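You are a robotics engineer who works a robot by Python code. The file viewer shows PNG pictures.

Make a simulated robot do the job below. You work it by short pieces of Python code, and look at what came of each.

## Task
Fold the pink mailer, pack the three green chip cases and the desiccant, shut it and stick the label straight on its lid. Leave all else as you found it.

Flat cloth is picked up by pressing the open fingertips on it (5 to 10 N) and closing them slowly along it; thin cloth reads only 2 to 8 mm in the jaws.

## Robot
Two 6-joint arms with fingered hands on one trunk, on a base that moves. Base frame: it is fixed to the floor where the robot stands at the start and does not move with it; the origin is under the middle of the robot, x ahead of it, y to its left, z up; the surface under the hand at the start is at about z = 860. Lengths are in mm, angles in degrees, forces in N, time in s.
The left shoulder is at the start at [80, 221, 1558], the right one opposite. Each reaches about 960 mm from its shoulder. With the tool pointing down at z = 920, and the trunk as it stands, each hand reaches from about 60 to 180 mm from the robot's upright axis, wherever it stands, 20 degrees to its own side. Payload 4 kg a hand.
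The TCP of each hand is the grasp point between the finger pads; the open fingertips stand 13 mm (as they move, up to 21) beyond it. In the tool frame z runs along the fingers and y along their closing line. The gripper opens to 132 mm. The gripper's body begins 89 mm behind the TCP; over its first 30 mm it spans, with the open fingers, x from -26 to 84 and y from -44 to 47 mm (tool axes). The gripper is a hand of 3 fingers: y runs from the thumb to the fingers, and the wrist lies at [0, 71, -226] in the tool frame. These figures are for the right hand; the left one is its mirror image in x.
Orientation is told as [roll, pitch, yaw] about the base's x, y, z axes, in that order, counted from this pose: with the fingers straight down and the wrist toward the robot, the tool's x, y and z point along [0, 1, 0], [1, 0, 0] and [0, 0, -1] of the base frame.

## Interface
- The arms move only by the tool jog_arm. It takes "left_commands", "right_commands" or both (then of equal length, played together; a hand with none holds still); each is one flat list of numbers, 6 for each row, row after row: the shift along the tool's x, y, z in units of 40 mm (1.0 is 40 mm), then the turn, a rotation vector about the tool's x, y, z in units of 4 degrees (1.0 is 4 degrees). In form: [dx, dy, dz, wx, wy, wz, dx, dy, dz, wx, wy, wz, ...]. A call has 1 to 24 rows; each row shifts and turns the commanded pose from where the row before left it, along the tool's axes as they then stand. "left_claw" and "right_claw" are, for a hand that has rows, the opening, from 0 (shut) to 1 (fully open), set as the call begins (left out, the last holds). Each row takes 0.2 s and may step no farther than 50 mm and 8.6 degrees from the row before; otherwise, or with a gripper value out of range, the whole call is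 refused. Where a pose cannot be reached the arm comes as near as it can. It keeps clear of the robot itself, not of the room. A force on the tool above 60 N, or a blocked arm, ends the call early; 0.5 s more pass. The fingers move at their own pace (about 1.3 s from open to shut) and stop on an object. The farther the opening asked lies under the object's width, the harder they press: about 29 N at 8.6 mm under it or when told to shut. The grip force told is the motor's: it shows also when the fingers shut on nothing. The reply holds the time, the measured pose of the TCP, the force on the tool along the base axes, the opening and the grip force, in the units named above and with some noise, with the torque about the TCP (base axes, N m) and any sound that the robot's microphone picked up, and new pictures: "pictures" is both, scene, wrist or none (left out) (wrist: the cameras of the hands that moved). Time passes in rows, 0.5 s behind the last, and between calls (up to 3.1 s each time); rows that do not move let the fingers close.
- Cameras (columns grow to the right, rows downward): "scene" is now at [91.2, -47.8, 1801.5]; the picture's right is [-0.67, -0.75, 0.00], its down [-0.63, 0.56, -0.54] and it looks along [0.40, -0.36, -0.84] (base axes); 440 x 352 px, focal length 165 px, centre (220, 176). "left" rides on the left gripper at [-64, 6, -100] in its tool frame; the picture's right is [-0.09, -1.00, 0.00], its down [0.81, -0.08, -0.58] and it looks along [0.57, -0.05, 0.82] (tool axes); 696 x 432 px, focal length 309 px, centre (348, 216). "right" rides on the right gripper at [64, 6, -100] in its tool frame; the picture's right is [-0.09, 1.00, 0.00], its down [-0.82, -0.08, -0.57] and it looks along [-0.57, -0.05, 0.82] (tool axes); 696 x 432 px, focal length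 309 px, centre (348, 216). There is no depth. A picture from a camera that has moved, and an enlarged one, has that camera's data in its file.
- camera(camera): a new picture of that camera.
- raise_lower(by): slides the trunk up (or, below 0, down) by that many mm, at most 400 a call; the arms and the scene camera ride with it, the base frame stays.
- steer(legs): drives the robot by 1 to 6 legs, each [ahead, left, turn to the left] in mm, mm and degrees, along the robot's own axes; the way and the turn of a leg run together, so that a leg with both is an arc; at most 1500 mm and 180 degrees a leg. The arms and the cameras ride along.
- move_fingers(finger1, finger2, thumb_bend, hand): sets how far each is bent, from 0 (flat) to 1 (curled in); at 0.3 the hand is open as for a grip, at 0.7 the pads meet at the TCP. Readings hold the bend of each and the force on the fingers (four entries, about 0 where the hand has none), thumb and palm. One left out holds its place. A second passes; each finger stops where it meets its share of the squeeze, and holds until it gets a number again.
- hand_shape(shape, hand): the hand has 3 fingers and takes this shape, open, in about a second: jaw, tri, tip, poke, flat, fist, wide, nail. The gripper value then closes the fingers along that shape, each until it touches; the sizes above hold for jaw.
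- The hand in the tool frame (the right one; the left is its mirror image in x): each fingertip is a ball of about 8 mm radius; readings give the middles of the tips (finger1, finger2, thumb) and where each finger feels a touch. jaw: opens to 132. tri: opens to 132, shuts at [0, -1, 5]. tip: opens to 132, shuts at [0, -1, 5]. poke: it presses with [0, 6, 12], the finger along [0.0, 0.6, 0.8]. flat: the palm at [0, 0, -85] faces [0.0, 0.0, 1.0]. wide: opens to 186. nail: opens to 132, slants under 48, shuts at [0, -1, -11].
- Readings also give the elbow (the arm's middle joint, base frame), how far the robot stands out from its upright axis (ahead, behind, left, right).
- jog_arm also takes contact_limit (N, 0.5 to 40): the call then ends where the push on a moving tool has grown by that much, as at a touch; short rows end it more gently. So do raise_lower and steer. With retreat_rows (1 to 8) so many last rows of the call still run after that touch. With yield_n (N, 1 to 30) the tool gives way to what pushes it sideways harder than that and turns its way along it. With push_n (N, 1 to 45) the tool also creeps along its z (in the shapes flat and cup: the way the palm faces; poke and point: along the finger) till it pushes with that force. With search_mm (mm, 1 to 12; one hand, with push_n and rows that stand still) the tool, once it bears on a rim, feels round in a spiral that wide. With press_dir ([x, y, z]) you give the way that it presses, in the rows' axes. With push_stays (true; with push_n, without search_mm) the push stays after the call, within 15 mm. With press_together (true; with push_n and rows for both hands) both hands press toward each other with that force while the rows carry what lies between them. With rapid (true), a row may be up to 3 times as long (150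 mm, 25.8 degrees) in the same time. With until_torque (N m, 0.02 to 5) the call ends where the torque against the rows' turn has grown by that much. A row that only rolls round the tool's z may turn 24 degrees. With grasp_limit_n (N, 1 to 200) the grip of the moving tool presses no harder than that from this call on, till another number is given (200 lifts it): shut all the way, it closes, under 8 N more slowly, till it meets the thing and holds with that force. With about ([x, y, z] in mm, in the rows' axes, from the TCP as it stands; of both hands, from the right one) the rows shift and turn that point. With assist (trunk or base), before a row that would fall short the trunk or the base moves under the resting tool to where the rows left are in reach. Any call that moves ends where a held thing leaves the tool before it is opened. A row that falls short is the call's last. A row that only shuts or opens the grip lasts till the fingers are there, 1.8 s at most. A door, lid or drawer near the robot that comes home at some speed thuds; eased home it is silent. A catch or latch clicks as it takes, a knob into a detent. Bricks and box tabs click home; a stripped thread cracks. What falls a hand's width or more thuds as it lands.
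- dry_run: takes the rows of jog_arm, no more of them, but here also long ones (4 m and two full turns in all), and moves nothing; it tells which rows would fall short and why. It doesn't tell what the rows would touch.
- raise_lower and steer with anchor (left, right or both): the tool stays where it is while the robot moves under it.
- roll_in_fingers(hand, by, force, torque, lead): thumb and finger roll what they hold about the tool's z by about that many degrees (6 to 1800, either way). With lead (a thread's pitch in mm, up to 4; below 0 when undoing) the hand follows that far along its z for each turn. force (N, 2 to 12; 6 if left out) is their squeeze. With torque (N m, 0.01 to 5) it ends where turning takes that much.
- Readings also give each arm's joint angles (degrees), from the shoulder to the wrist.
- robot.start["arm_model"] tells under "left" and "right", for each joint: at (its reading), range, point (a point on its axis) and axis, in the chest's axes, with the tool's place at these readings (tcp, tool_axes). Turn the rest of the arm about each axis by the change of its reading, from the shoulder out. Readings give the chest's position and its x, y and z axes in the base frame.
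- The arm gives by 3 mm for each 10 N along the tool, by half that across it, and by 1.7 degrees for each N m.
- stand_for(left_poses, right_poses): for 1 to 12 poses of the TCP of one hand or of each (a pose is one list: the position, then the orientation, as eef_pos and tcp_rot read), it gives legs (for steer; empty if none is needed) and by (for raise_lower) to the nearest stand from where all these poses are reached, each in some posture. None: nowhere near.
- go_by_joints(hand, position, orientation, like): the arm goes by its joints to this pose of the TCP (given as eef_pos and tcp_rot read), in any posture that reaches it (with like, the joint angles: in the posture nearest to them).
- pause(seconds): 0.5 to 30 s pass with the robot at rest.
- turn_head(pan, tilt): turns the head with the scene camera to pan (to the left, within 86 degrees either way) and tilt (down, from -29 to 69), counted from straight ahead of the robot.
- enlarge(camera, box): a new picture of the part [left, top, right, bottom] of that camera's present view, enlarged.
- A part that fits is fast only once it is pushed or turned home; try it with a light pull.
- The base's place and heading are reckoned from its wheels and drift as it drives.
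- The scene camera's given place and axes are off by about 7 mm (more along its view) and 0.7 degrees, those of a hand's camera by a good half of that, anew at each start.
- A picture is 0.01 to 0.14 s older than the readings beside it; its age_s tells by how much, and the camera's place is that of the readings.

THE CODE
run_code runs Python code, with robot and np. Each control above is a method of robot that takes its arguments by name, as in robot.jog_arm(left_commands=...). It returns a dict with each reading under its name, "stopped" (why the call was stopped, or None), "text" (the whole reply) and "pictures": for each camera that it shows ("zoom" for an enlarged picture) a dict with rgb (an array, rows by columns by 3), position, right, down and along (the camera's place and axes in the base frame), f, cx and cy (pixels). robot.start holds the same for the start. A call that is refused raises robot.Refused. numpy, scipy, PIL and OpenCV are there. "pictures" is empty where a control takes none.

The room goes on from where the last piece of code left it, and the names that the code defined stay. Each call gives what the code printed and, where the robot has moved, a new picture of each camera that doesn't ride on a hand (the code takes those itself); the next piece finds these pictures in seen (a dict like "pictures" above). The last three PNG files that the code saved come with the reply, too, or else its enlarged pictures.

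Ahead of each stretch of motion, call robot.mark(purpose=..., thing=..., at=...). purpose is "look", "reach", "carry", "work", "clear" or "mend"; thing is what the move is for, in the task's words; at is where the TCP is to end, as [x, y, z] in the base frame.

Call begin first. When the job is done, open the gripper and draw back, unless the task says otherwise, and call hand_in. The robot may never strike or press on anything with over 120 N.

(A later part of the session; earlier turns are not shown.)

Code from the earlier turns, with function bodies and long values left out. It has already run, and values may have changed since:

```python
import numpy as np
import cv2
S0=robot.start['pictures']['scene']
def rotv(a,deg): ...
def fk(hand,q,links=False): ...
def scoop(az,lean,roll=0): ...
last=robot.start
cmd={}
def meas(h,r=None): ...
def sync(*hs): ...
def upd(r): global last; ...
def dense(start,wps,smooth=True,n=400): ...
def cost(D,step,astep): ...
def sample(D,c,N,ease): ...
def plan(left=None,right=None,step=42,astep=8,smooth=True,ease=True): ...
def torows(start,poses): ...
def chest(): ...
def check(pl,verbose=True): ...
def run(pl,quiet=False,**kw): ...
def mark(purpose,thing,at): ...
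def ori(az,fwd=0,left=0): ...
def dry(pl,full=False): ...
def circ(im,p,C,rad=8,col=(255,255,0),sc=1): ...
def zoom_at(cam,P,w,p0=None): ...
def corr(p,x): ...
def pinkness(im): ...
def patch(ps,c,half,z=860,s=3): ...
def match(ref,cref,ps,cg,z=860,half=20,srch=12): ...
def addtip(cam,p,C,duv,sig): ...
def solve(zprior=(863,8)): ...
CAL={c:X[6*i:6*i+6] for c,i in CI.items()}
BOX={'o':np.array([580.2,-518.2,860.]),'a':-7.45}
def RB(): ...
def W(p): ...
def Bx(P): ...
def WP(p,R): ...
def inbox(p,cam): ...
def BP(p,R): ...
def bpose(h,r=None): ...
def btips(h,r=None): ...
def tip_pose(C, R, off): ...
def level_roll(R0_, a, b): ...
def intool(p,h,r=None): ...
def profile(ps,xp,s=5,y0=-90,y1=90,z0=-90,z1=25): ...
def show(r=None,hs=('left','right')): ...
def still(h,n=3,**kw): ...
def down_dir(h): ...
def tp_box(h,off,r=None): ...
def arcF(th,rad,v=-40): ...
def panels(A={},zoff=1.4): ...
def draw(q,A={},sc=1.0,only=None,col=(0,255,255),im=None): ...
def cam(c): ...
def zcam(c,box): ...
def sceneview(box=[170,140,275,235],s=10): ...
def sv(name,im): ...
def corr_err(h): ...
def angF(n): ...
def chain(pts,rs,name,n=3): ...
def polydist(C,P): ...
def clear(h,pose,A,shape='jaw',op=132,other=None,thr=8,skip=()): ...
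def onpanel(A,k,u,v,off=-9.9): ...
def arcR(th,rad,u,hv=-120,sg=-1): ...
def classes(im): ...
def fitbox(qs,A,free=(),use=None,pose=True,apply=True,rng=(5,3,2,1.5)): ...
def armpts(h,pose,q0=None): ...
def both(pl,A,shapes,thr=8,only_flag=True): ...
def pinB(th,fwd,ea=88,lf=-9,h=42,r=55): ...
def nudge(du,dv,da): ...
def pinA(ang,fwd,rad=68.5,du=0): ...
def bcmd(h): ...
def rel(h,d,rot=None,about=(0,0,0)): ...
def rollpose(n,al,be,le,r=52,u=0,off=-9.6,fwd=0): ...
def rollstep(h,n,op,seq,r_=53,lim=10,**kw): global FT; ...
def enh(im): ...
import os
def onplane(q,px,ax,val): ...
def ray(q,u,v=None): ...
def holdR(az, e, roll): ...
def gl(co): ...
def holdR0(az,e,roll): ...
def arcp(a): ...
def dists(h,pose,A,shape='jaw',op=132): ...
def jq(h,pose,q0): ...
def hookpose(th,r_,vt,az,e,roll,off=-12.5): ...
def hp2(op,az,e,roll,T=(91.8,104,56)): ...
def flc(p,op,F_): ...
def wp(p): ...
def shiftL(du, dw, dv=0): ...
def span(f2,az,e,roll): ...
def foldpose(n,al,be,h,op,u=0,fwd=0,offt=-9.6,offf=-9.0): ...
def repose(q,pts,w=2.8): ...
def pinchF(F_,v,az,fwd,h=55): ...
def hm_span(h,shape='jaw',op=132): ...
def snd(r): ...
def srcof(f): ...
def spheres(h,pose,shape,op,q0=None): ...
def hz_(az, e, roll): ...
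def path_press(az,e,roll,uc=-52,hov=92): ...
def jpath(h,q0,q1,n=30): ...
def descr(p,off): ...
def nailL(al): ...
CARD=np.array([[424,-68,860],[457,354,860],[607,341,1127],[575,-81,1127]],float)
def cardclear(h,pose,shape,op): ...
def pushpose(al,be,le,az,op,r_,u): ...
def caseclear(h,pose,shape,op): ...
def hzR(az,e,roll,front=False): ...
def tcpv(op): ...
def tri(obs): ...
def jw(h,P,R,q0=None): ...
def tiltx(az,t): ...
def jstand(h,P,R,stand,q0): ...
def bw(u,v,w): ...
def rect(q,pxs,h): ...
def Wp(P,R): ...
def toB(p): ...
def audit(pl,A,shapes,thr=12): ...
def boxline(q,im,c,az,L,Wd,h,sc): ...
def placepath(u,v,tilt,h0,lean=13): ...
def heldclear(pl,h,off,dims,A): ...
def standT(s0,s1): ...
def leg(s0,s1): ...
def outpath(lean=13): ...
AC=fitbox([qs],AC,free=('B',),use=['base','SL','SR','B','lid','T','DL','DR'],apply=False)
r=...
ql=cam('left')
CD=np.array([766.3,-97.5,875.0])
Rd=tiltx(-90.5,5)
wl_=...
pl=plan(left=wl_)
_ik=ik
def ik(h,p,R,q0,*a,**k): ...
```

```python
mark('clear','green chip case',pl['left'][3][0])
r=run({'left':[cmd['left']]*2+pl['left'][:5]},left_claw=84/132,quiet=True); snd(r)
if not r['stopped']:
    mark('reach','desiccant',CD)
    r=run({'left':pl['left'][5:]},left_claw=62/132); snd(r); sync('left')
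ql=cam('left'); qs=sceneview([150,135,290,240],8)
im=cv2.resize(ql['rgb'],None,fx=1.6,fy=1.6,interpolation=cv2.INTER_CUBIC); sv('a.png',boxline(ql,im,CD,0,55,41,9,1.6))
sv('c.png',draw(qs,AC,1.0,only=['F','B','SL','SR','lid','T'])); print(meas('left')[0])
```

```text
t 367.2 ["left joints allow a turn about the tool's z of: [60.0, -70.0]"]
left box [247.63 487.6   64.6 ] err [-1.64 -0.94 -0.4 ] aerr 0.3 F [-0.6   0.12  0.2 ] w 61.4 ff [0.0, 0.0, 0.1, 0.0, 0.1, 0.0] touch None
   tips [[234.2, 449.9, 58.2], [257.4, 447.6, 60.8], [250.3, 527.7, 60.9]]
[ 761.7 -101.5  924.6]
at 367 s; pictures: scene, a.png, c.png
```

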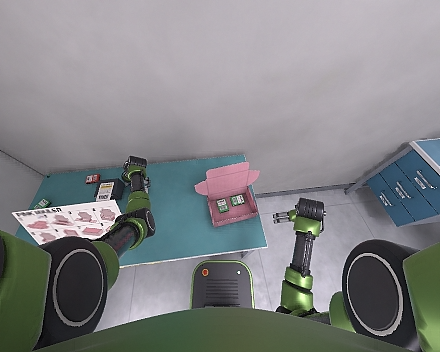

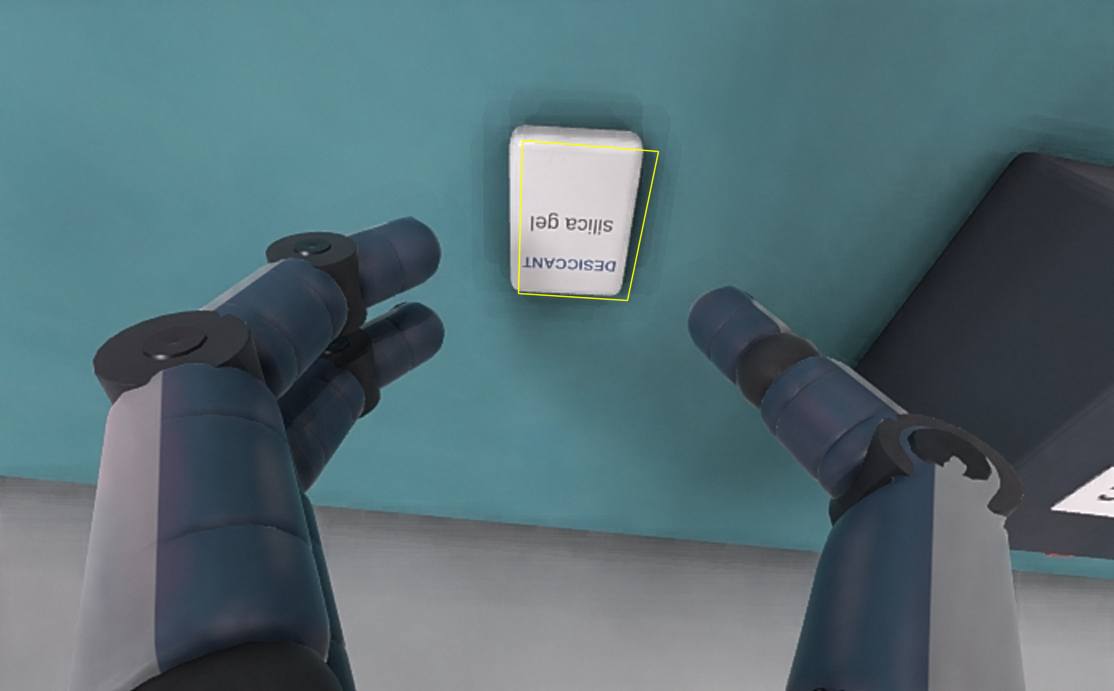

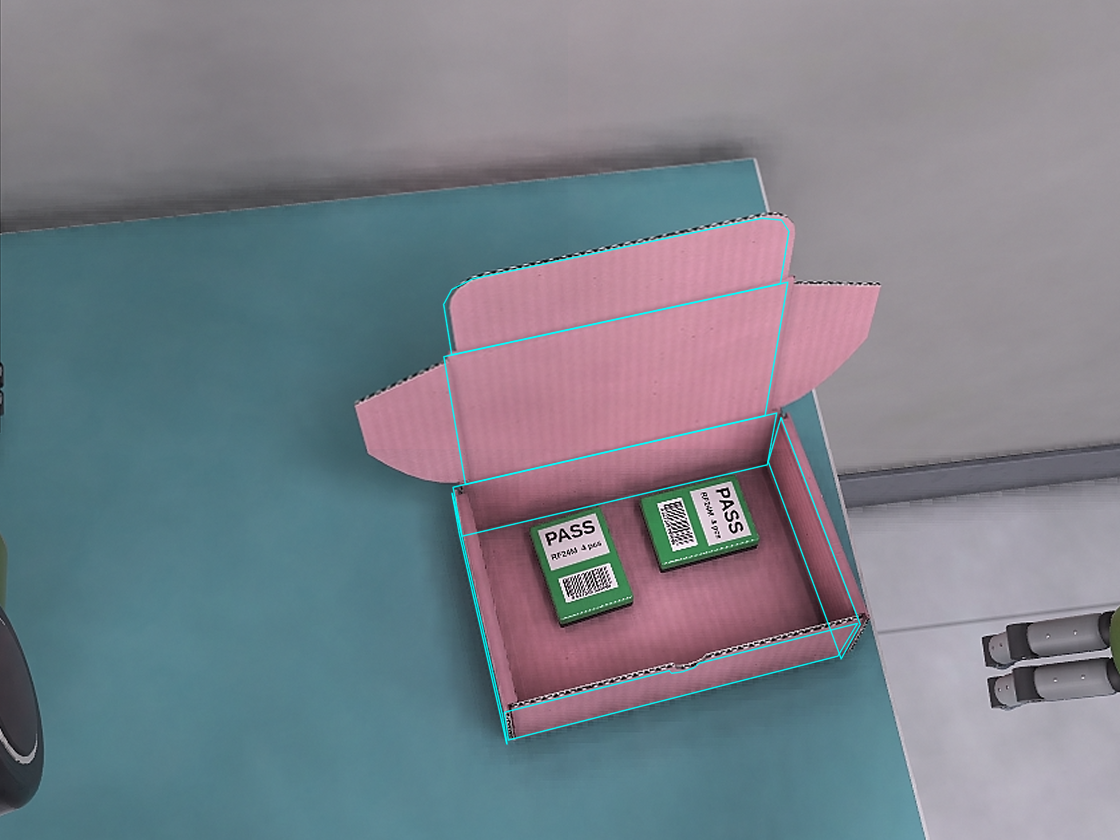

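```python
print(rect(ql,[(x/1.6,y/1.6) for x,y in ((510,135),(643,140),(622,294),(511,289))],7))
print(rect(ql,[(x/1.6,y/1.6) for x,y in ((516,124),(638,129),(622,294),(511,289))],0))
zl=zcam('left',[300,60,420,200]); sv('a.png',zl['rgb'])
z2=sceneview([200,190,265,232],16); sv('b.png',z2['rgb'])
AC=fitbox([qs],AC,free=('B',),use=['base','SL','SR','B','lid','T','DL','DR'],apply=True)
```

```text
(array([ 765.3, -100.8,  867. ]), np.float64(40.9), np.float64(92.0), np.float64(55.7), np.float64(2.1))
(array([ 767. , -100.5,  860. ]), np.float64(40.7), np.float64(91.9), np.float64(61.5), np.float64(2.1))
fit n [340] rms 1.12 pose [ 0.84 -4.28  0.38] {'B': 84.4}
at 367 s; pictures: a.png, b.png
```

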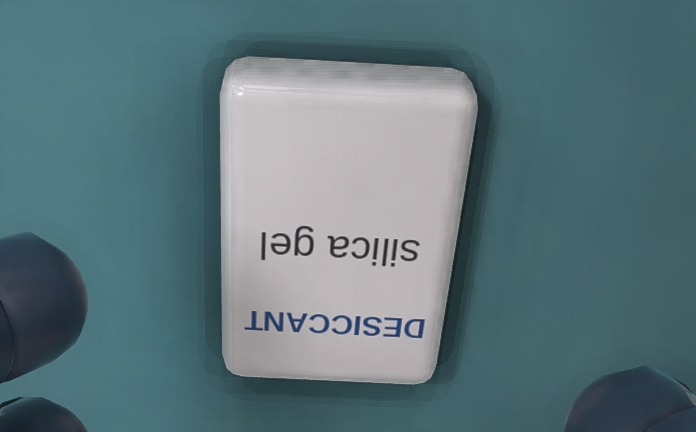

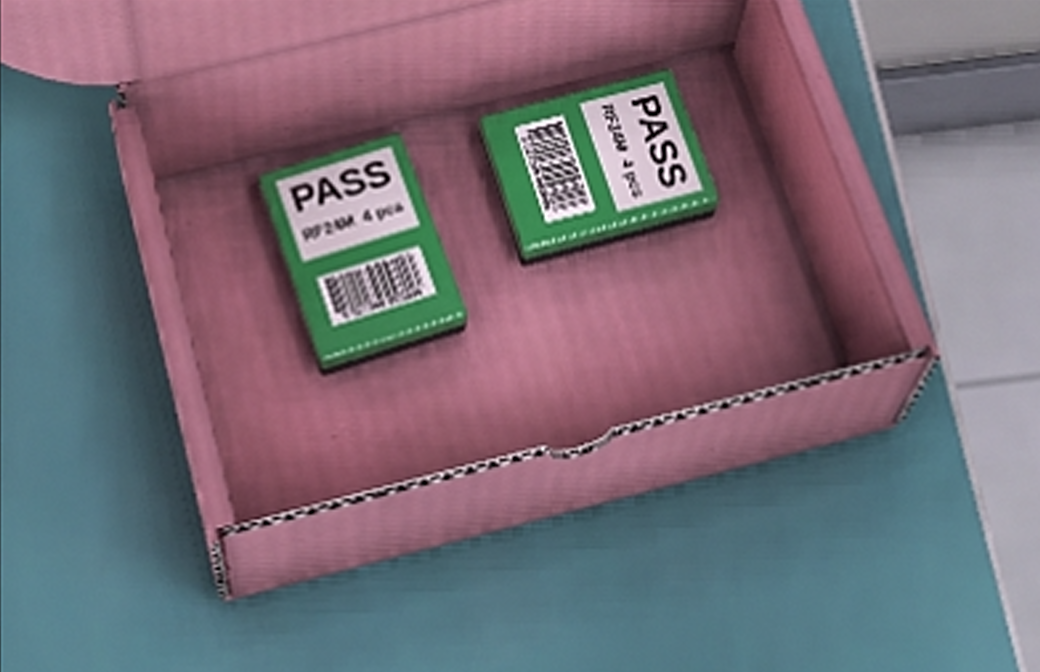

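```python
CD=np.array([765.3,-100.8,875.0]); Rd=tiltx(-88,2.5); print(jw('left',CD,Rd))
pl=plan(left=[Wp(CD+[0,0,3],Rd)],step=20); r=run(pl,quiet=True,left_claw=56/132)
d_=CD-meas('left')[0]; print(d_)
r=run({'left':[(cmd['left'][0]+d_*[1,1,0]+[0,0,d_[2]*f_],Rd) for f_ in (0.6,1.0,1.2)]})
r=still('left',4,left_claw=0,grasp_limit_n=8); show(r,('left',))
ql=cam('left'); sv('a.png',cv2.resize(ql['rgb'],None,fx=1.5,fy=1.5,interpolation=cv2.INTER_CUBIC))
```

```text
(array([ 21.13,  35.28,   0.  ,  30.36, -44.21, -65.4 , -76.99]), np.float64(9.043035238335226e-07))
[-0.8 -0.2 -4.1]
t 369.6 ["left joints allow a turn about the tool's z of: [70.0, -10.0]"]
left box [254.51 490.25  14.9 ] err [ 1.69 -0.38  1.82] aerr 0.2 F [-1.62 -0.43  2.7 ] w 55.4 ff [2.0, 0.0, 0.0, 0.1, 0.0, 0.1] touch [[-16.5, 36.4, 14.0], None, None]
   tips [[242.7, 453.7, 9.5], [265.8, 454.1, 10.2], [254.3, 527.5, 10.6]]
t 371.1 ["left joints allow a turn about the tool's z of: [70.0, -10.0]"]
left box [254.26 488.96  14.3 ] err [ 1.43 -1.67  1.22] aerr 0.2 F [-0.54 -1.26  3.18] w 39.9 ff [4.3, 0.2, 0.1, 0.0, 0.2, 0.0] touch [[-15.9, 29.9, 15.4], None, None]
   tips [[242.5, 459.4, 8.3], [266.2, 461.8, 8.8], [255.2, 517.6, 9.3]]
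at 371 s; pictures: scene, a.png
```

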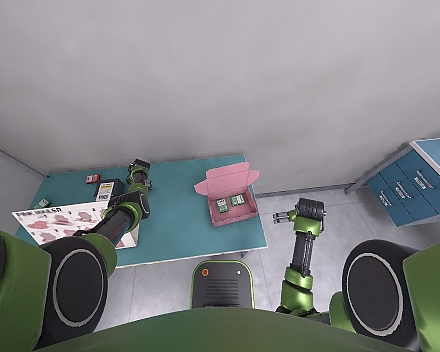

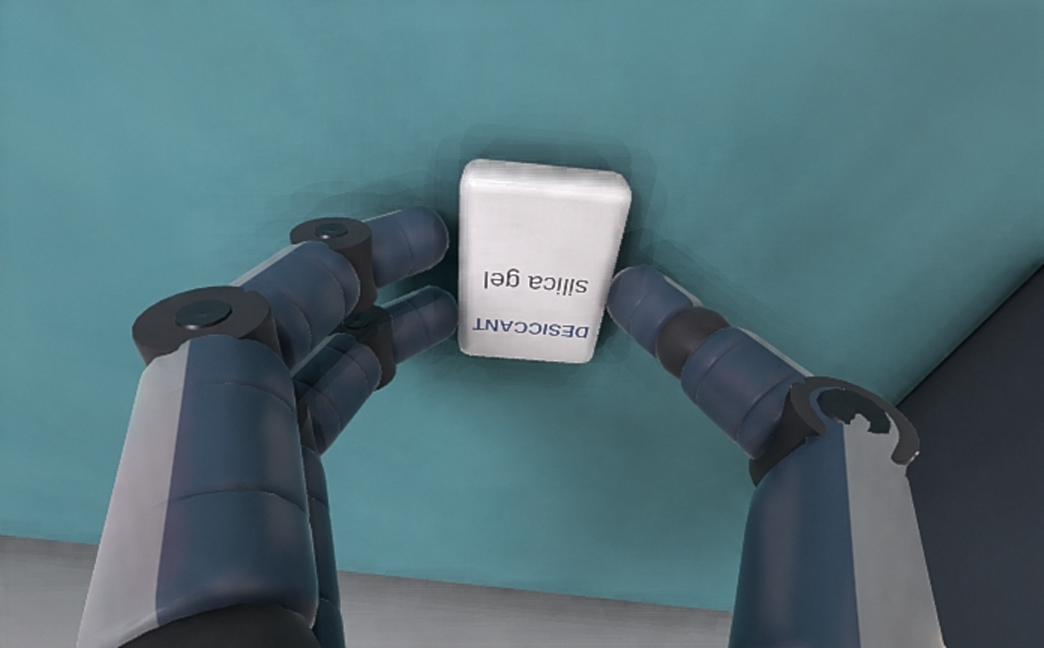

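```python
p1=(cmd['left'][0]+[0,0,1.6],Rd)
r=run({'left':[p1]*4},left_claw=0,grasp_limit_n=10)
ql=cam('left'); sv('a.png',cv2.resize(ql['rgb'],None,fx=1.5,fy=1.5,interpolation=cv2.INTER_CUBIC))
```

```text
t 372.3 ["left joints allow a turn about the tool's z of: [70.0, -10.0]"]
left box [253.92 490.37  14.9 ] err [ 1.09 -0.25  0.22] aerr 0.1 F [ 0.49 -1.52  1.85] w 37.4 ff [5.0, 4.4, 0.0, 0.1, 8.3, 0.0] touch [[-11.6, 20.3, 7.4], [12.5, 20.1, 4.7], [-0.5, -20.0, 4.1]]
   tips [[241.8, 465.9, 8.8], [265.4, 465.3, 9.8], [255.0, 516.9, 11.9]]
at 372 s; pictures: scene, a.png
```

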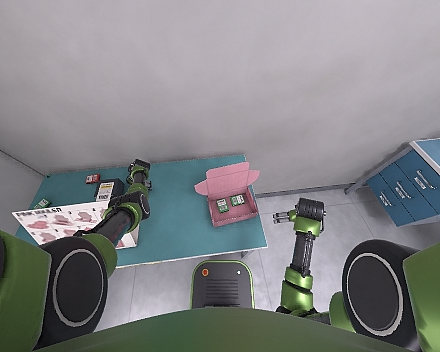

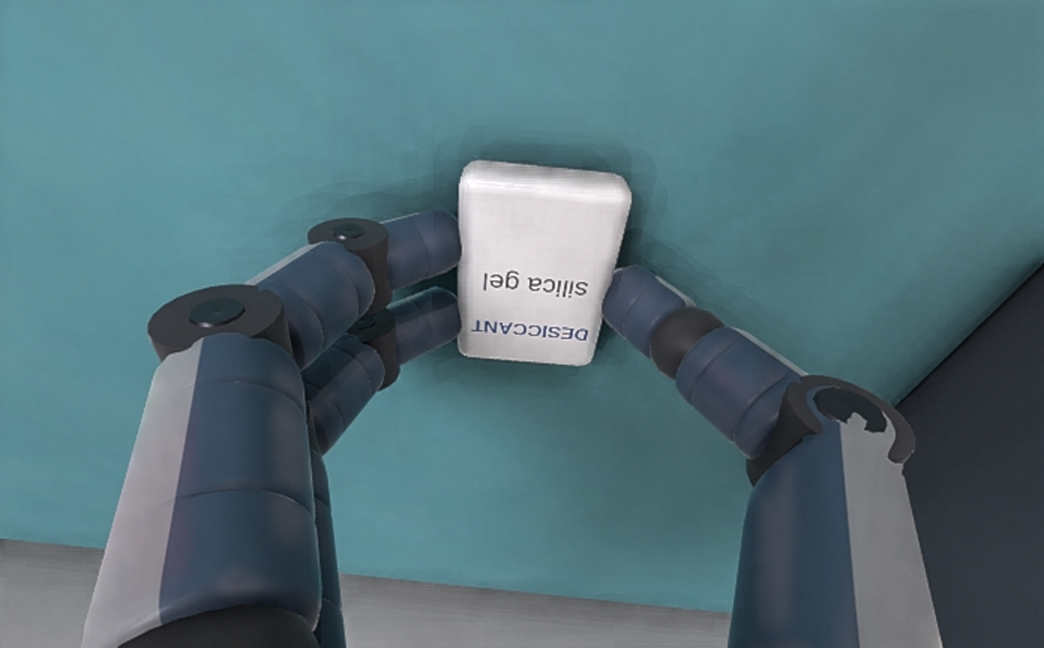

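```python
azb=-90+BOX['a']; u_,v_=-41,50
wl_=[Wp(CD+[-3,-2,25],Rd),Wp([690,-190,955],rotv([1,0,0],-3)@tiltx(-89,7)),Wp([540,-380,978],rotv([1,0,0],-11)@tiltx(-89,12)),
     Wp(W([u_-2,v_+40,112]),rotv([1,0,0],-16)@tiltx(azb,14)),Wp(W([u_+2,v_,88]),rotv([1,0,0],-11)@tiltx(azb,13)),Wp(W([u_,v_,52]),rotv([1,0,0],-4)@tiltx(azb,9)),Wp(W([u_,v_,26]),rotv([1,0,0],-1)@tiltx(azb,6))]
pl=plan(left=wl_); check(pl); audit(pl,AC,{'left':('jaw',40),'right':('jaw',44)},thr=12)
print(heldclear(pl,'left',np.array([0,0,10]),(56,41,9),AC)); dry(pl)
```

```text
left 18 margins [40, 36, 31, 28, 24, 21, 18, 16, 13, 10, 8, 5, 3, 2, 1, 0, 1, 2] end q [ -43.66   11.2     0.     70.5   -25.39 -112.19  -32.71]
16 {'left': ['FL-th 10', 'PL-th 6', 'IL-th 6']} L-R arm f2 118
17 {'left': ['base-f1tip 10', 'F-f1 12', 'FL-th 9', 'PL-th 8', 'IL-th 6']} L-R arm f2 111
left card ('arm', 79)
[339, 309, 272, 236, 201, 169, 139, 109, 79, 61, 58, 37, 23, 13, 16, 14, 12, 11]
every row is in reach
at 372 s; pictures: scene
```

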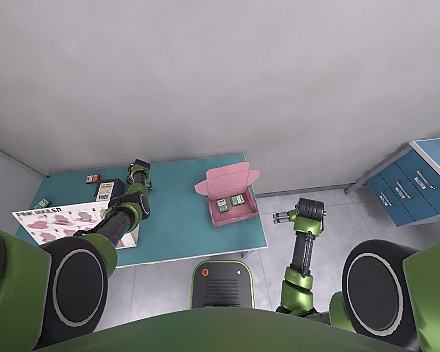

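```python
u_,v_=-41,46
wl_=[Wp(CD+[-3,-2,25],Rd),Wp([690,-190,955],rotv([1,0,0],-3)@tiltx(-89,7)),Wp([540,-380,978],rotv([1,0,0],-11)@tiltx(-89,12)),
     Wp(W([u_,v_+40,112]),rotv([1,0,0],-17)@tiltx(azb,15)),Wp(W([u_+3,v_,88]),rotv([1,0,0],-12)@tiltx(azb,15)),Wp(W([u_+1,v_,52]),rotv([1,0,0],-5)@tiltx(azb,11)),Wp(W([u_,v_,27]),rotv([1,0,0],-1.5)@tiltx(azb,7))]
pl=plan(left=wl_); check(pl)
mark('carry','desiccant',W([u_,v_,19]))
r=run(pl); snd(r)
if not r['stopped']:
    dz=bpose('left')[0][2]-18.8
    r=run({'left':[WP(*rel('left',[0,0,-dz*f_])) for f_ in (0.5,0.85,1.0)]},contact_limit=3); snd(r)
ql=cam('left'); sv('a.png',cv2.resize(ql['rgb'],None,fx=1.5,fy=1.5,interpolation=cv2.INTER_CUBIC))
```

```text
left 18 margins [40, 36, 31, 27, 24, 21, 18, 16, 13, 10, 8, 6, 4, 3, 2, 2, 2, 3] end q [ -44.22   11.11    0.     70.82  -25.51 -111.84  -31.74]
t 376.9 ["left joints allow a turn about the tool's z of: [140.0, -10.0]"]
left box [-39.94  44.98  28.3 ] err [ 1.06 -1.02  1.3 ] aerr 0.4 F [-0.17  0.71  0.1 ] w 36.8 ff [4.3, 4.4, 0.0, 0.0, 8.8, 0.0] touch [[-11.9, 18.8, 4.8], [12.6, 18.2, 4.3], [-0.1, -21.0, 4.2]]
   tips [[-51.3, 20.2, 22.1], [-27.9, 19.8, 25.0], [-38.8, 71.4, 24.5]]
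t 377.9 ["left joints allow a turn about the tool's z of: [140.0, -210.0]"]
left box [-40.64  45.11  18.5 ] err [ 0.36 -0.89  1.  ] aerr 0.4 F [ 0.4  -0.12  1.  ] w 36.8 ff [4.4, 4.3, 0.0, 0.0, 8.9, 0.0] touch [[-11.7, 19.0, 4.9], [12.0, 19.3, 4.9], [0.3, -20.3, 4.5]]
   tips [[-52.0, 20.3, 12.3], [-28.6, 20.0, 15.2], [-39.5, 71.5, 14.7]]
at 378 s; pictures: scene, a.png
```

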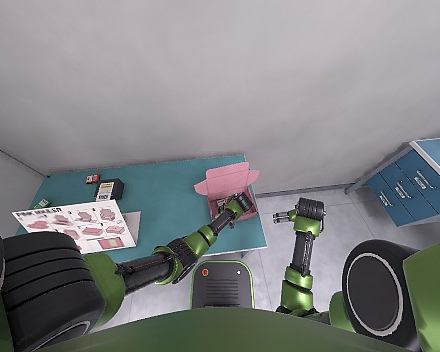

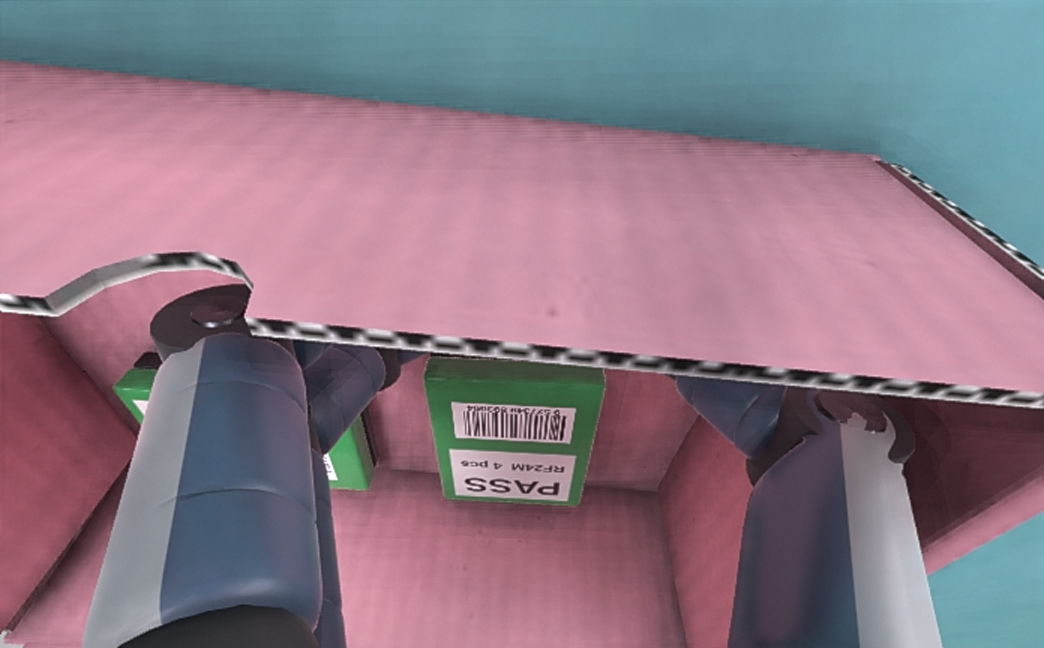

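```python
def worldq(q):
    q=dict(q); q['position']=W(q['position'])
    for k in ('right','down','along'): q[k]=RB()@q[k]
    return q
QL=worldq(sceneview([0,140,150,310],5)); sv('a.png',QL['rgb'])
Q3=worldq(sceneview([25,165,135,220],10)); sv('b.png',Q3['rgb'])
print(last['stands out'],last['robot x, y, heading'])
sv('c.png',cv2.resize(S0['rgb'],None,fx=2.5,fy=2.5,interpolation=cv2.INTER_CUBIC))
```

```text
[453.0, 290.0, 321.0, 370.0] [100.5, -451.2, -11.9]
at 378 s; pictures: a.png, b.png, c.png
```

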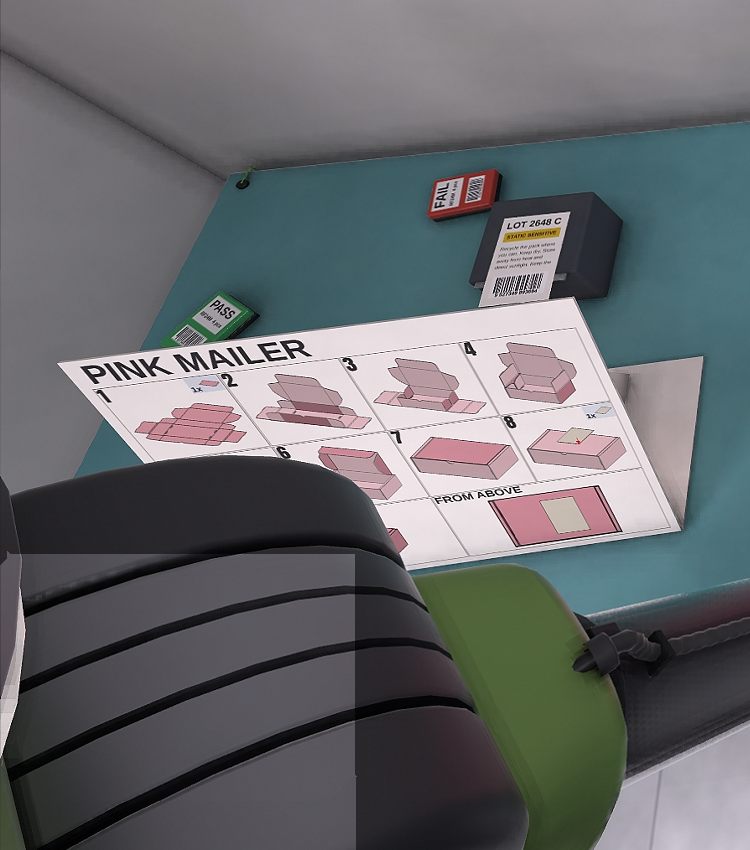

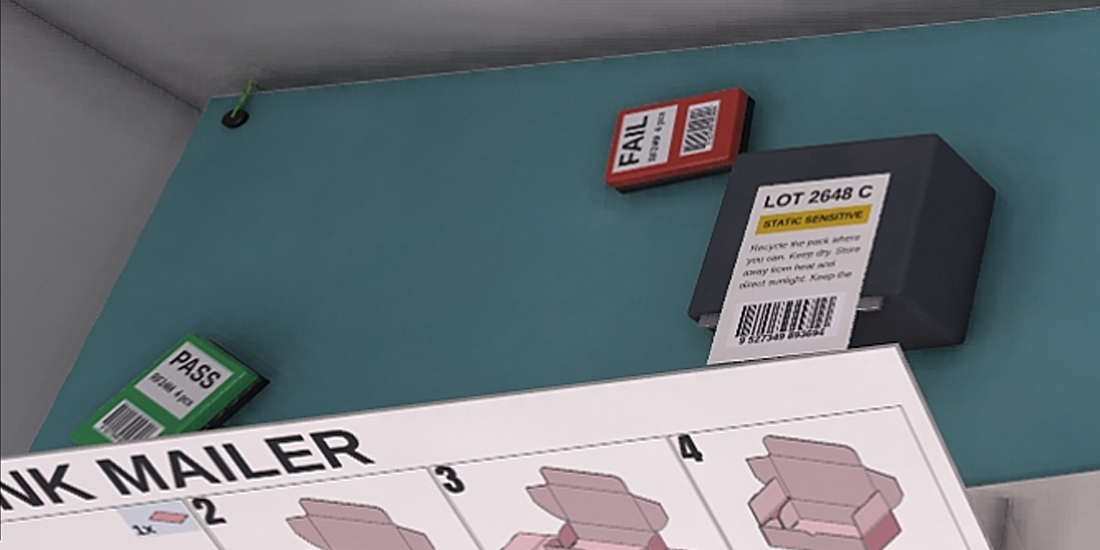

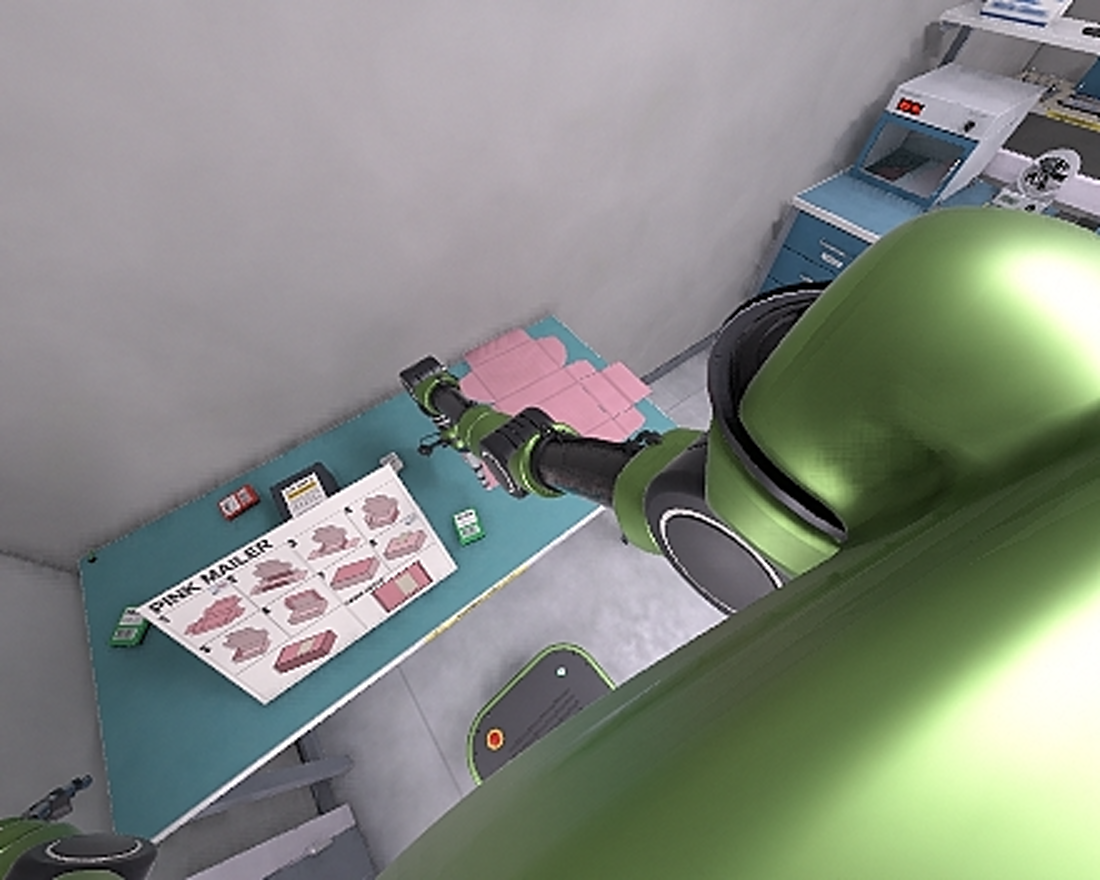

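```python
def wplane(q,px,z): return onplane(q,px,2,z)
for nm,px in (('case3 TL',(190,333)),('case3 TR',(249,369)),('case3 BL',(72,437)),('case3 r',(195,420))): print(nm,wplane(Q3,px,877).round(0))
for nm,px in (('table back-left',(208,97)),('table left',(30,452))): print(nm,wplane(Q3,px,860).round(0))
S0c=corr(S0,CAL['scene'])
for nm,px,z in (('table front-left',(118,835),860),('table back-left',(80,560),860),('foot front',(350,763),30),('foot back',(200,812),30),('thing a',(345,805),0),('thing a',(345,805),200),('thing b',(375,878),0),('thing c',(200,878),0),('base FL',(470,740),250),('base FR',(565,645),250),('floor-wall',(310,740),0),('floor-wall',(330,810),0)):
    print(nm,z,wplane(S0c,(px[0]/2.5,px[1]/2.5),z).round(0))
import json,glob
L_=[]
for f_ in sorted(glob.glob('pics/*scene.json'),key=lambda s:int(os.path.basename(s).split('_')[0]))[:12]:
    j=json.load(open(f_)); print(f_,{k:(np.round(v,2).tolist() if k in('position','along') else None) for k,v in j.items() if k in('position','along')})
```

```text
case3 TL [830. 491. 877.]
case3 TR [797. 448. 877.]
case3 BL [773. 536. 877.]
case3 r [769. 469. 877.]
table back-left [1029.  557.  860.]
table left [778. 576. 860.]
table front-left 860 [442. 613. 860.]
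table back-left 860 [1017.  569.  860.]
foot front 30 [431. 569.  30.]
foot back 30 [636. 989.  30.]
thing a 0 [347. 643.   0.]
thing a 200 [319. 566. 200.]
thing b 0 [129. 652.   0.]
thing c 0 [ 485. 1055.    0.]
base FL 250 [200. 194. 250.]
base FR 250 [ 200. -196.  250.]
floor-wall 0 [590. 655.   0.]
floor-wall 0 [368. 685.   0.]
pics/000_scene.json {'position': [91.2, -47.8, 1801.5], 'along': [0.4, -0.36, -0.84]}
pics/001_scene.json {'position': [91.2, -47.8, 1801.5], 'along': [0.4, -0.36, -0.84]}
pics/047_scene.json {'position': [91.2, -47.8, 1801.5], 'along': [0.4, -0.36, -0.84]}
pics/049_scene.json {'position': [91.2, -47.8, 1801.5], 'along': [0.4, -0.36, -0.84]}
pics/051_scene.json {'position': [91.2, -47.8, 1801.5], 'along': [0.4, -0.36, -0.84]}
pics/058_scene.json {'position': [91.2, -47.8, 1801.5], 'along': [0.4, -0.36, -0.84]}
pics/061_scene.json {'position': [91.2, -47.8, 1801.5], 'along': [0.4, -0.36, -0.84]}
pics/063_scene.json {'position': [126.7, -511.8, 1801.8], 'along': [0.36, -0.41, -0.84]}
pics/064_scene.json {'position': [150.0, -468.4, 1800.3], 'along': [0.52, -0.06, -0.85]}
pics/065_scene.json {'position': [150.0, -468.4, 1800.3], 'along': [0.52, -0.06, -0.85]}
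pics/078_scene.json {'position': [150.0, -468.4, 1800.3], 'along': [0.52, -0.06, -0.85]}
pics/089_scene.json {'position': [150.0, -468.4, 1800.3], 'along': [0.52, -0.06, -0.85]}
at 378 s; pictures: none, as the robot has not moved
```

```python
C3=np.array([785,492,875.8]); Rc3=tiltx(-128,7)
for st in [(100,150,0,1558),(100,200,0,1558),(120,150,0,1558),(120,200,0,1558),(100,120,5,1558),(120,100,8,1558),(100,220,-4,1558)]:
    m,q=jstand('left',C3,Rc3,st,[0,5,0,80,-10,-90,-128])
    c=np.array([st[0],st[1],st[3]]); Ax=rotv([0,0,1],st[2]); pts=fk('left',q,True)[2]@Ax.T+c; wr=C3+Rc3@np.array([0,71,-226.])
    Cs=np.r_[np.linspace(wr,pts[4],8),np.linspace(pts[3],pts[1],4)]; rs=np.r_[[55,50,48,45,45,48,50,55],[75,60,60,70]]
    print(st,int(m),q.round(0),'card',round((polydist(Cs,CARD)-rs).min()),'ymax',round((Cs[:,1]+rs).max()))
azb=-90+BOX['a']
for st in [(50,-600,2.5,1558),(20,-600,2.5,1558),(0,-600,2.5,1558),(20,-560,0,1558),(20,-600,2.5,1585)]:
    print(st,[(n,int(jstand('left',P,R,st,[0,5,0,80,-10,-90,-70])[0])) for n,P,R in (('p',W([-30,-45,19]),tiltx(azb,7)),('mid',W([-30,-45,55]),rotv([1,0,0],-4)@tiltx(azb,11)),('hi',W([-28,-45,95]),rotv([1,0,0],-11)@tiltx(azb,14)))])
```

```text
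(100, 150, 0, 1558) 22 [   9.   39.    0.   24.  -41.  -35. -106.] card 55 ymax 508
(100, 200, 0, 1558) 27 [   4.   36.    0.   29.  -41.  -40. -103.] card 64 ymax 510
(120, 150, 0, 1558) 36 [   9.   31.    0.   38.  -35.  -40. -113.] card 50 ymax 508
(120, 200, 0, 1558) 39 [   4.   29.    0.   41.  -37.  -44. -108.] card 61 ymax 508
(100, 120, 5, 1558) -99 [   6.   35.    0.   34.  -28.  -37. -121.] card 49 ymax 508
(120, 100, 8, 1558) -99 [  5.  55.   0. -10. -56. -19. -91.] card 67 ymax 508
(100, 220, -4, 1558) 37 [   6.   30.    0.   39.  -38.  -44. -105.] card 65 ymax 517
(50, -600, 2.5, 1558) [('p', 14), ('mid', 10), ('hi', 9)]
(20, -600, 2.5, 1558) [('p', 18), ('mid', 13), ('hi', 11)]
(0, -600, 2.5, 1558) [('p', 21), ('mid', 15), ('hi', 13)]
(20, -560, 0, 1558) [('p', 19), ('mid', 13), ('hi', 10)]
(20, -600, 2.5, 1585) [('p', 25), ('mid', 18), ('hi', 15)]
at 378 s; pictures: none, as the robot has not moved
```

```python
sync('left'); s0=last['robot x, y, heading']; s3=(120,180,0)
def relpose(st,p,R): Rz=rotv([0,0,1],st[2]); return (np.array([st[0],st[1],0])+Rz@np.array(p,float),Rz@R)
PARKL=([300,200,1030],tiltx(-112,16))
P,R=bcmd('left')
wl_=[WP(P+[0,0,8],R),WP(P+[2,0,36],rotv([1,0,0],-4)@tiltx(-90,12)),WP(P+[2,3,74],rotv([1,0,0],-12)@tiltx(-90,16)),Wp(W([-55,130,135]),rotv([1,0,0],-14)@tiltx(-100,18)),relpose(s0,*PARKL)]
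pl=plan(left=wl_); check(pl); audit(pl,AC,{'left':('jaw',52),'right':('jaw',44)},thr=8); dry(pl)
def worldspheres(h,pose,shape,op):
    n_,C_,r_,_=spheres(h,toB(pose),shape,op); return n_,W(C_),r_
SPH={'left':worldspheres('left',pl['left'][-1],'jaw',52),'right':worldspheres('right',meas('right'),'jaw',44)}
def driveclear(s0,s1,SPH,extra={}):
    out={}
    for t in np.linspace(0,1,41):
        st=np.array(s0)*(1-t)+np.array(s1)*t; Rz=rotv([0,0,1],st[2]-s0[2])
        for h,(n_,C_,r_) in SPH.items():
            Cw=(C_-[s0[0],s0[1],0])@Rz.T+[st[0],st[1],0]
            for k,Q in dict(card=CARD,**extra).items():
                d=polydist(Cw,Q)-r_; i=d.argmin()
                if (h,k) not in out or d[i]<out[h,k][0]: out[h,k]=(round(d[i]),n_[i],round(t,2))
    return out
PW={k:W(P) for k,P in panels(AC)[0].items() if k in('F','SL','SR','T','lid')}
print(driveclear(s0,s3,SPH,PW),leg(s0,s3))
```

```text
left 10 margins [2, 1, 2, 5, 9, 11, 15, 15, 13, 12] end q [-22.3  -36.9    0.   134.87 -40.27 -84.26 -84.43]
left card ('th', 198)
every row is in reach
{('left', 'card'): (50, 'thtip', np.float64(0.3)), ('left', 'F'): (157, 'f2tip', np.float64(0.0)), ('left', 'lid'): (229, 'f2tip', np.float64(0.0)), ('left', 'T'): (244, 'f2', np.float64(0.0)), ('left', 'SL'): (155, 'f2tip', np.float64(0.0)), ('left', 'SR'): (381, 'f2tip', np.float64(0.0)), ('right', 'card'): (30, 'f2tip', np.float64(1.0)), ('right', 'F'): (65, 'thtip', np.float64(0.5)), ('right', 'lid'): (181, 'clamp', np.float64(0.55)), ('right', 'T'): (179, 'clamp', np.float64(0.55)), ('right', 'SL'): (65, 'thtip', np.float64(0.5)), ('right', 'SR'): (88, 'thtip', np.float64(0.15))} [-46.1, 631.0, 11.9]
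at 378 s; pictures: scene
```

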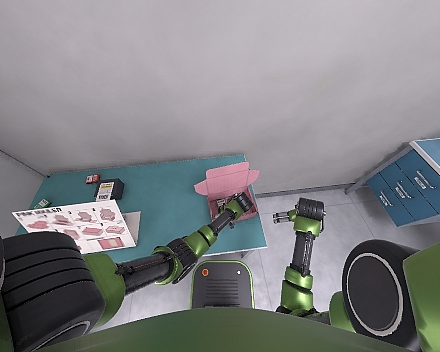

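```python
import inspect
mark('clear','desiccant',pl['left'][-1][0])
r=run({'left':[cmd['left']]*2+pl['left']},left_claw=50/132)
sync('left')
q=sceneview([150,120,310,250],8)
from PIL import Image
Image.fromarray(q['rgb']).save('a.png')
for x in (120,110,100):
    print(x,jstand('left',C3,Rc3,(x,180,0,1558),last['left_joint angles']))
print(last['text'][:1500])
```

```text
t 382.3 ["left joints allow a turn about the tool's z of: [50.0, -40.0]"]
left box [-85.21 285.53 171.6 ] err [ 0.45 -3.56  1.6 ] aerr 0.5 F [-0.5   0.02  0.5 ] w 49.7 ff [0.0, 0.0, 0.0, 0.1, 0.0, 0.1] touch None
   tips [[-113.4, 264.8, 163.5], [-94.1, 251.1, 169.2], [-63.6, 311.6, 166.7]]
120 (np.float64(38.468183955057356), array([   5.83,   29.49,    0.  ,   40.47,  -36.36,  -42.23, -109.95]))
110 (np.float64(33.07248590347772), array([   5.73,   32.59,    0.  ,   35.07,  -37.99,  -40.47, -107.72]))
100 (np.float64(25.866716690931845), array([   5.62,   36.54,    0.  ,   27.87,  -40.56,  -38.01, -104.35]))
time: 382.3
left_eef_pos: [435.9, -320.9, 1031.6]
left_tcp_rot: [15.6, 0.1, -123.7]
left_force: [-0.5, 0.0, 0.5]
left_torque: [0.0, -0.02, -0.01]
left_grip_width: 49.7
left_finger_force: 0.1
left_shape: jaw
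left_bend: [0.55, 0.55, 0.55]
left_finger forces: [0.0, 0.0, 0.0, 0.1, 0.0, 0.1]
left_fingertips: [[-12.2, 33.4, 4.9], [12.1, 33.0, 5.8], [0.6, -33.8, 5.3]]
left_joint angles: [-24.4, -36.5, 0.0, 135.3, -41.0, -86.6, -83.4]
left_elbow: [70.2, -142.1, 1233.9]
right_eef_pos: [379.6, -799.0, 1019.1]
right_tcp_rot: [-10.4, -20.7, 83.4]
right_force: [-0.7, -0.1, -0.2]
right_torque: [-0.01, -0.02, -0.01]
right_grip_width: 44.3
right_finger_force: 0.2
right_shape: jaw
right_bend: [0.57, 0.57, 0.56]
right_finger forces: [0.0, 0.0, 0.1, 0.1, 0.0, 0.0]
right_fingertips: [[11.3, 29.9, 4.8], [-11.9, 29.4, 5.1], [-0.3, -32.4, 3.6]]
right_joint angles: [17.5, -21.4, 0.0, 127.0, -14.8, -90.1, -109.9]
right_elbow: [42.0, -637.2, 1195.7]
left joints allow a turn about the tool's z of: [50.0, -40.0]
trunk travel left (down, up): [-811.0, 29.0]
robot x, y, heading: [100.5, -451.2, -11.9]
stands out: [371.0, 290.0, 370.0, 370.0]
chest position: [100.6, -454.3, 1558.8]
chest axes: [[0.9776, -0.2104, -0.0003], [0.2104, 0.9776, -0.0001], [0.0003, 0.0, 1.0]]
head pan, tilt: [0.0, 58.1]
at 382 s; pictures: scene, a.png
```

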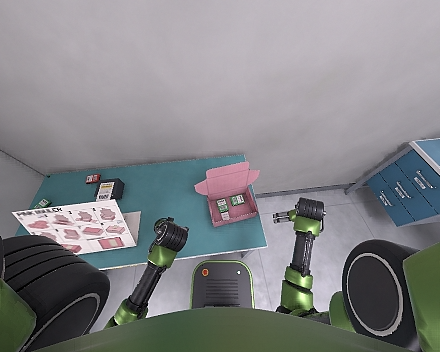

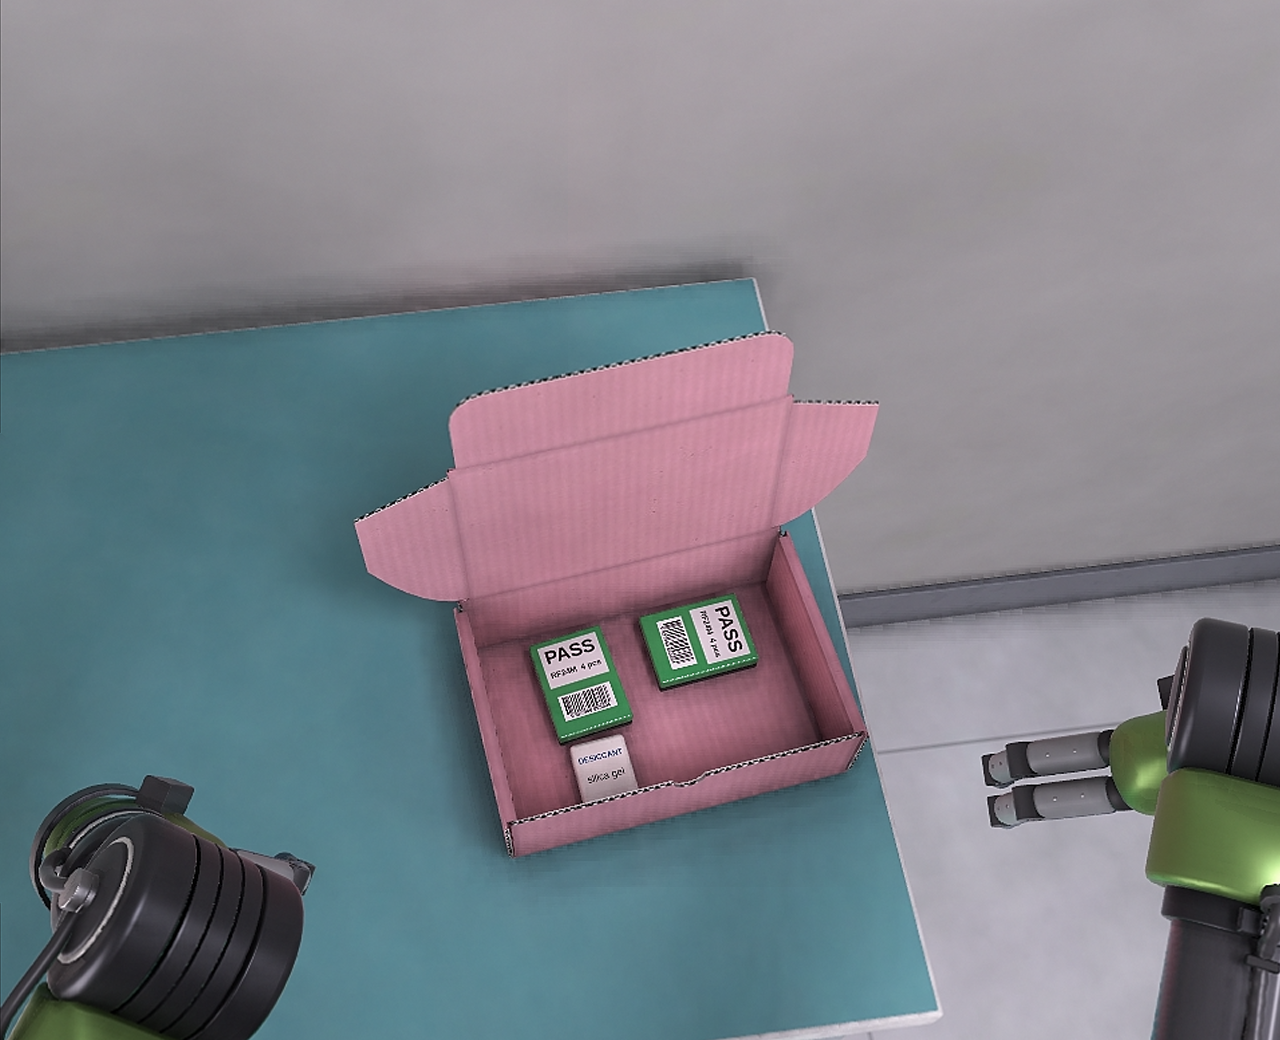

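```python
s0=(100.5,-451.2,-11.9)
sync()
s3=(112,180,0)
SPH={'left':worldspheres('left',cmd['left'],'jaw',50),'right':worldspheres('right',cmd['right'],'jaw',44)}
print(driveclear(s0,s3,SPH)); print(leg(s0,s3))
fw,bw=standT(s0,s3)
print(fw(cmd['left'])[0],fw(cmd['right'])[0])
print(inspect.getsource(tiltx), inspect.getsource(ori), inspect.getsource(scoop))
```

```text
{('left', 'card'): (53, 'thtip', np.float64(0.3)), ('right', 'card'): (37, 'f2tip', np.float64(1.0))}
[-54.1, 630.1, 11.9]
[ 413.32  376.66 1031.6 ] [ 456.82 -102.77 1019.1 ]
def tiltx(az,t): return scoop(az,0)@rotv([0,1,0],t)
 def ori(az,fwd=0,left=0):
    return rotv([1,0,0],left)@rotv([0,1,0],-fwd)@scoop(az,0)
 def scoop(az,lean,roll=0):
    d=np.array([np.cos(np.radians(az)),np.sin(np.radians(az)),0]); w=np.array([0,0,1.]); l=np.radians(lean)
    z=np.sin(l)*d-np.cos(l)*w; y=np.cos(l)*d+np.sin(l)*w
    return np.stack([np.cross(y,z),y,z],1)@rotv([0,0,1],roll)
at 382 s; pictures: none, as the robot has not moved
```

```python
for s in [(112,180,0),(105,175,-3),(100,180,-4),(105,170,-2)]:
    fw,bw=standT(s0,s)
    print(s,driveclear(s0,s,SPH),jstand('left',C3,Rc3,(*s,1558),last['left_joint angles'])[0].round(),fw(cmd['left'])[0],fw(cmd['right'])[0])
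```

```text
(112, 180, 0) {('left', 'card'): (53, 'thtip', np.float64(0.3)), ('right', 'card'): (37, 'f2tip', np.float64(1.0))} 34.0 [ 413.32  376.66 1031.6 ] [ 456.82 -102.77 1019.1 ]
(105, 175, -3) {('left', 'card'): (52, 'thtip', np.float64(0.32)), ('right', 'card'): (59, 'f2tip', np.float64(1.0))} 36.0 [ 416.2   355.62 1031.6 ] [ 434.55 -125.43 1019.1 ]
(100, 180, -4) {('left', 'card'): (53, 'thtip', np.float64(0.32)), ('right', 'card'): (67, 'f2tip', np.float64(1.0))} 36.0 [ 414.31  355.16 1031.6 ] [ 424.25 -126.14 1019.1 ]
(105, 170, -2) {('left', 'card'): (53, 'thtip', np.float64(0.32)), ('right', 'card'): (55, 'f2tip', np.float64(1.0))} 34.0 [ 413.    356.02 1031.6 ] [ 439.74 -124.64 1019.1 ]
at 382 s; pictures: none, as the robot has not moved
```

```python
s3=(100,185,-3)
fw,bw=standT(s0,s3)
mark('reach','green chip case',fw(cmd['left'])[0])
r=upd(robot.steer(legs=[leg(s0,s3)])); print(r['stopped'], r['robot x, y, heading']); sync()
print(cmd['left'][0],cmd['right'][0])
q=sceneview([90,110,300,250],6); Image.fromarray(q['rgb']).save('a.png')
```

```text
None [100.4, 175.7, -3.6]
[ 413.4  359.7 1031.5] [ 429.4 -120.7 1020.2]
at 386 s; pictures: scene, a.png
```

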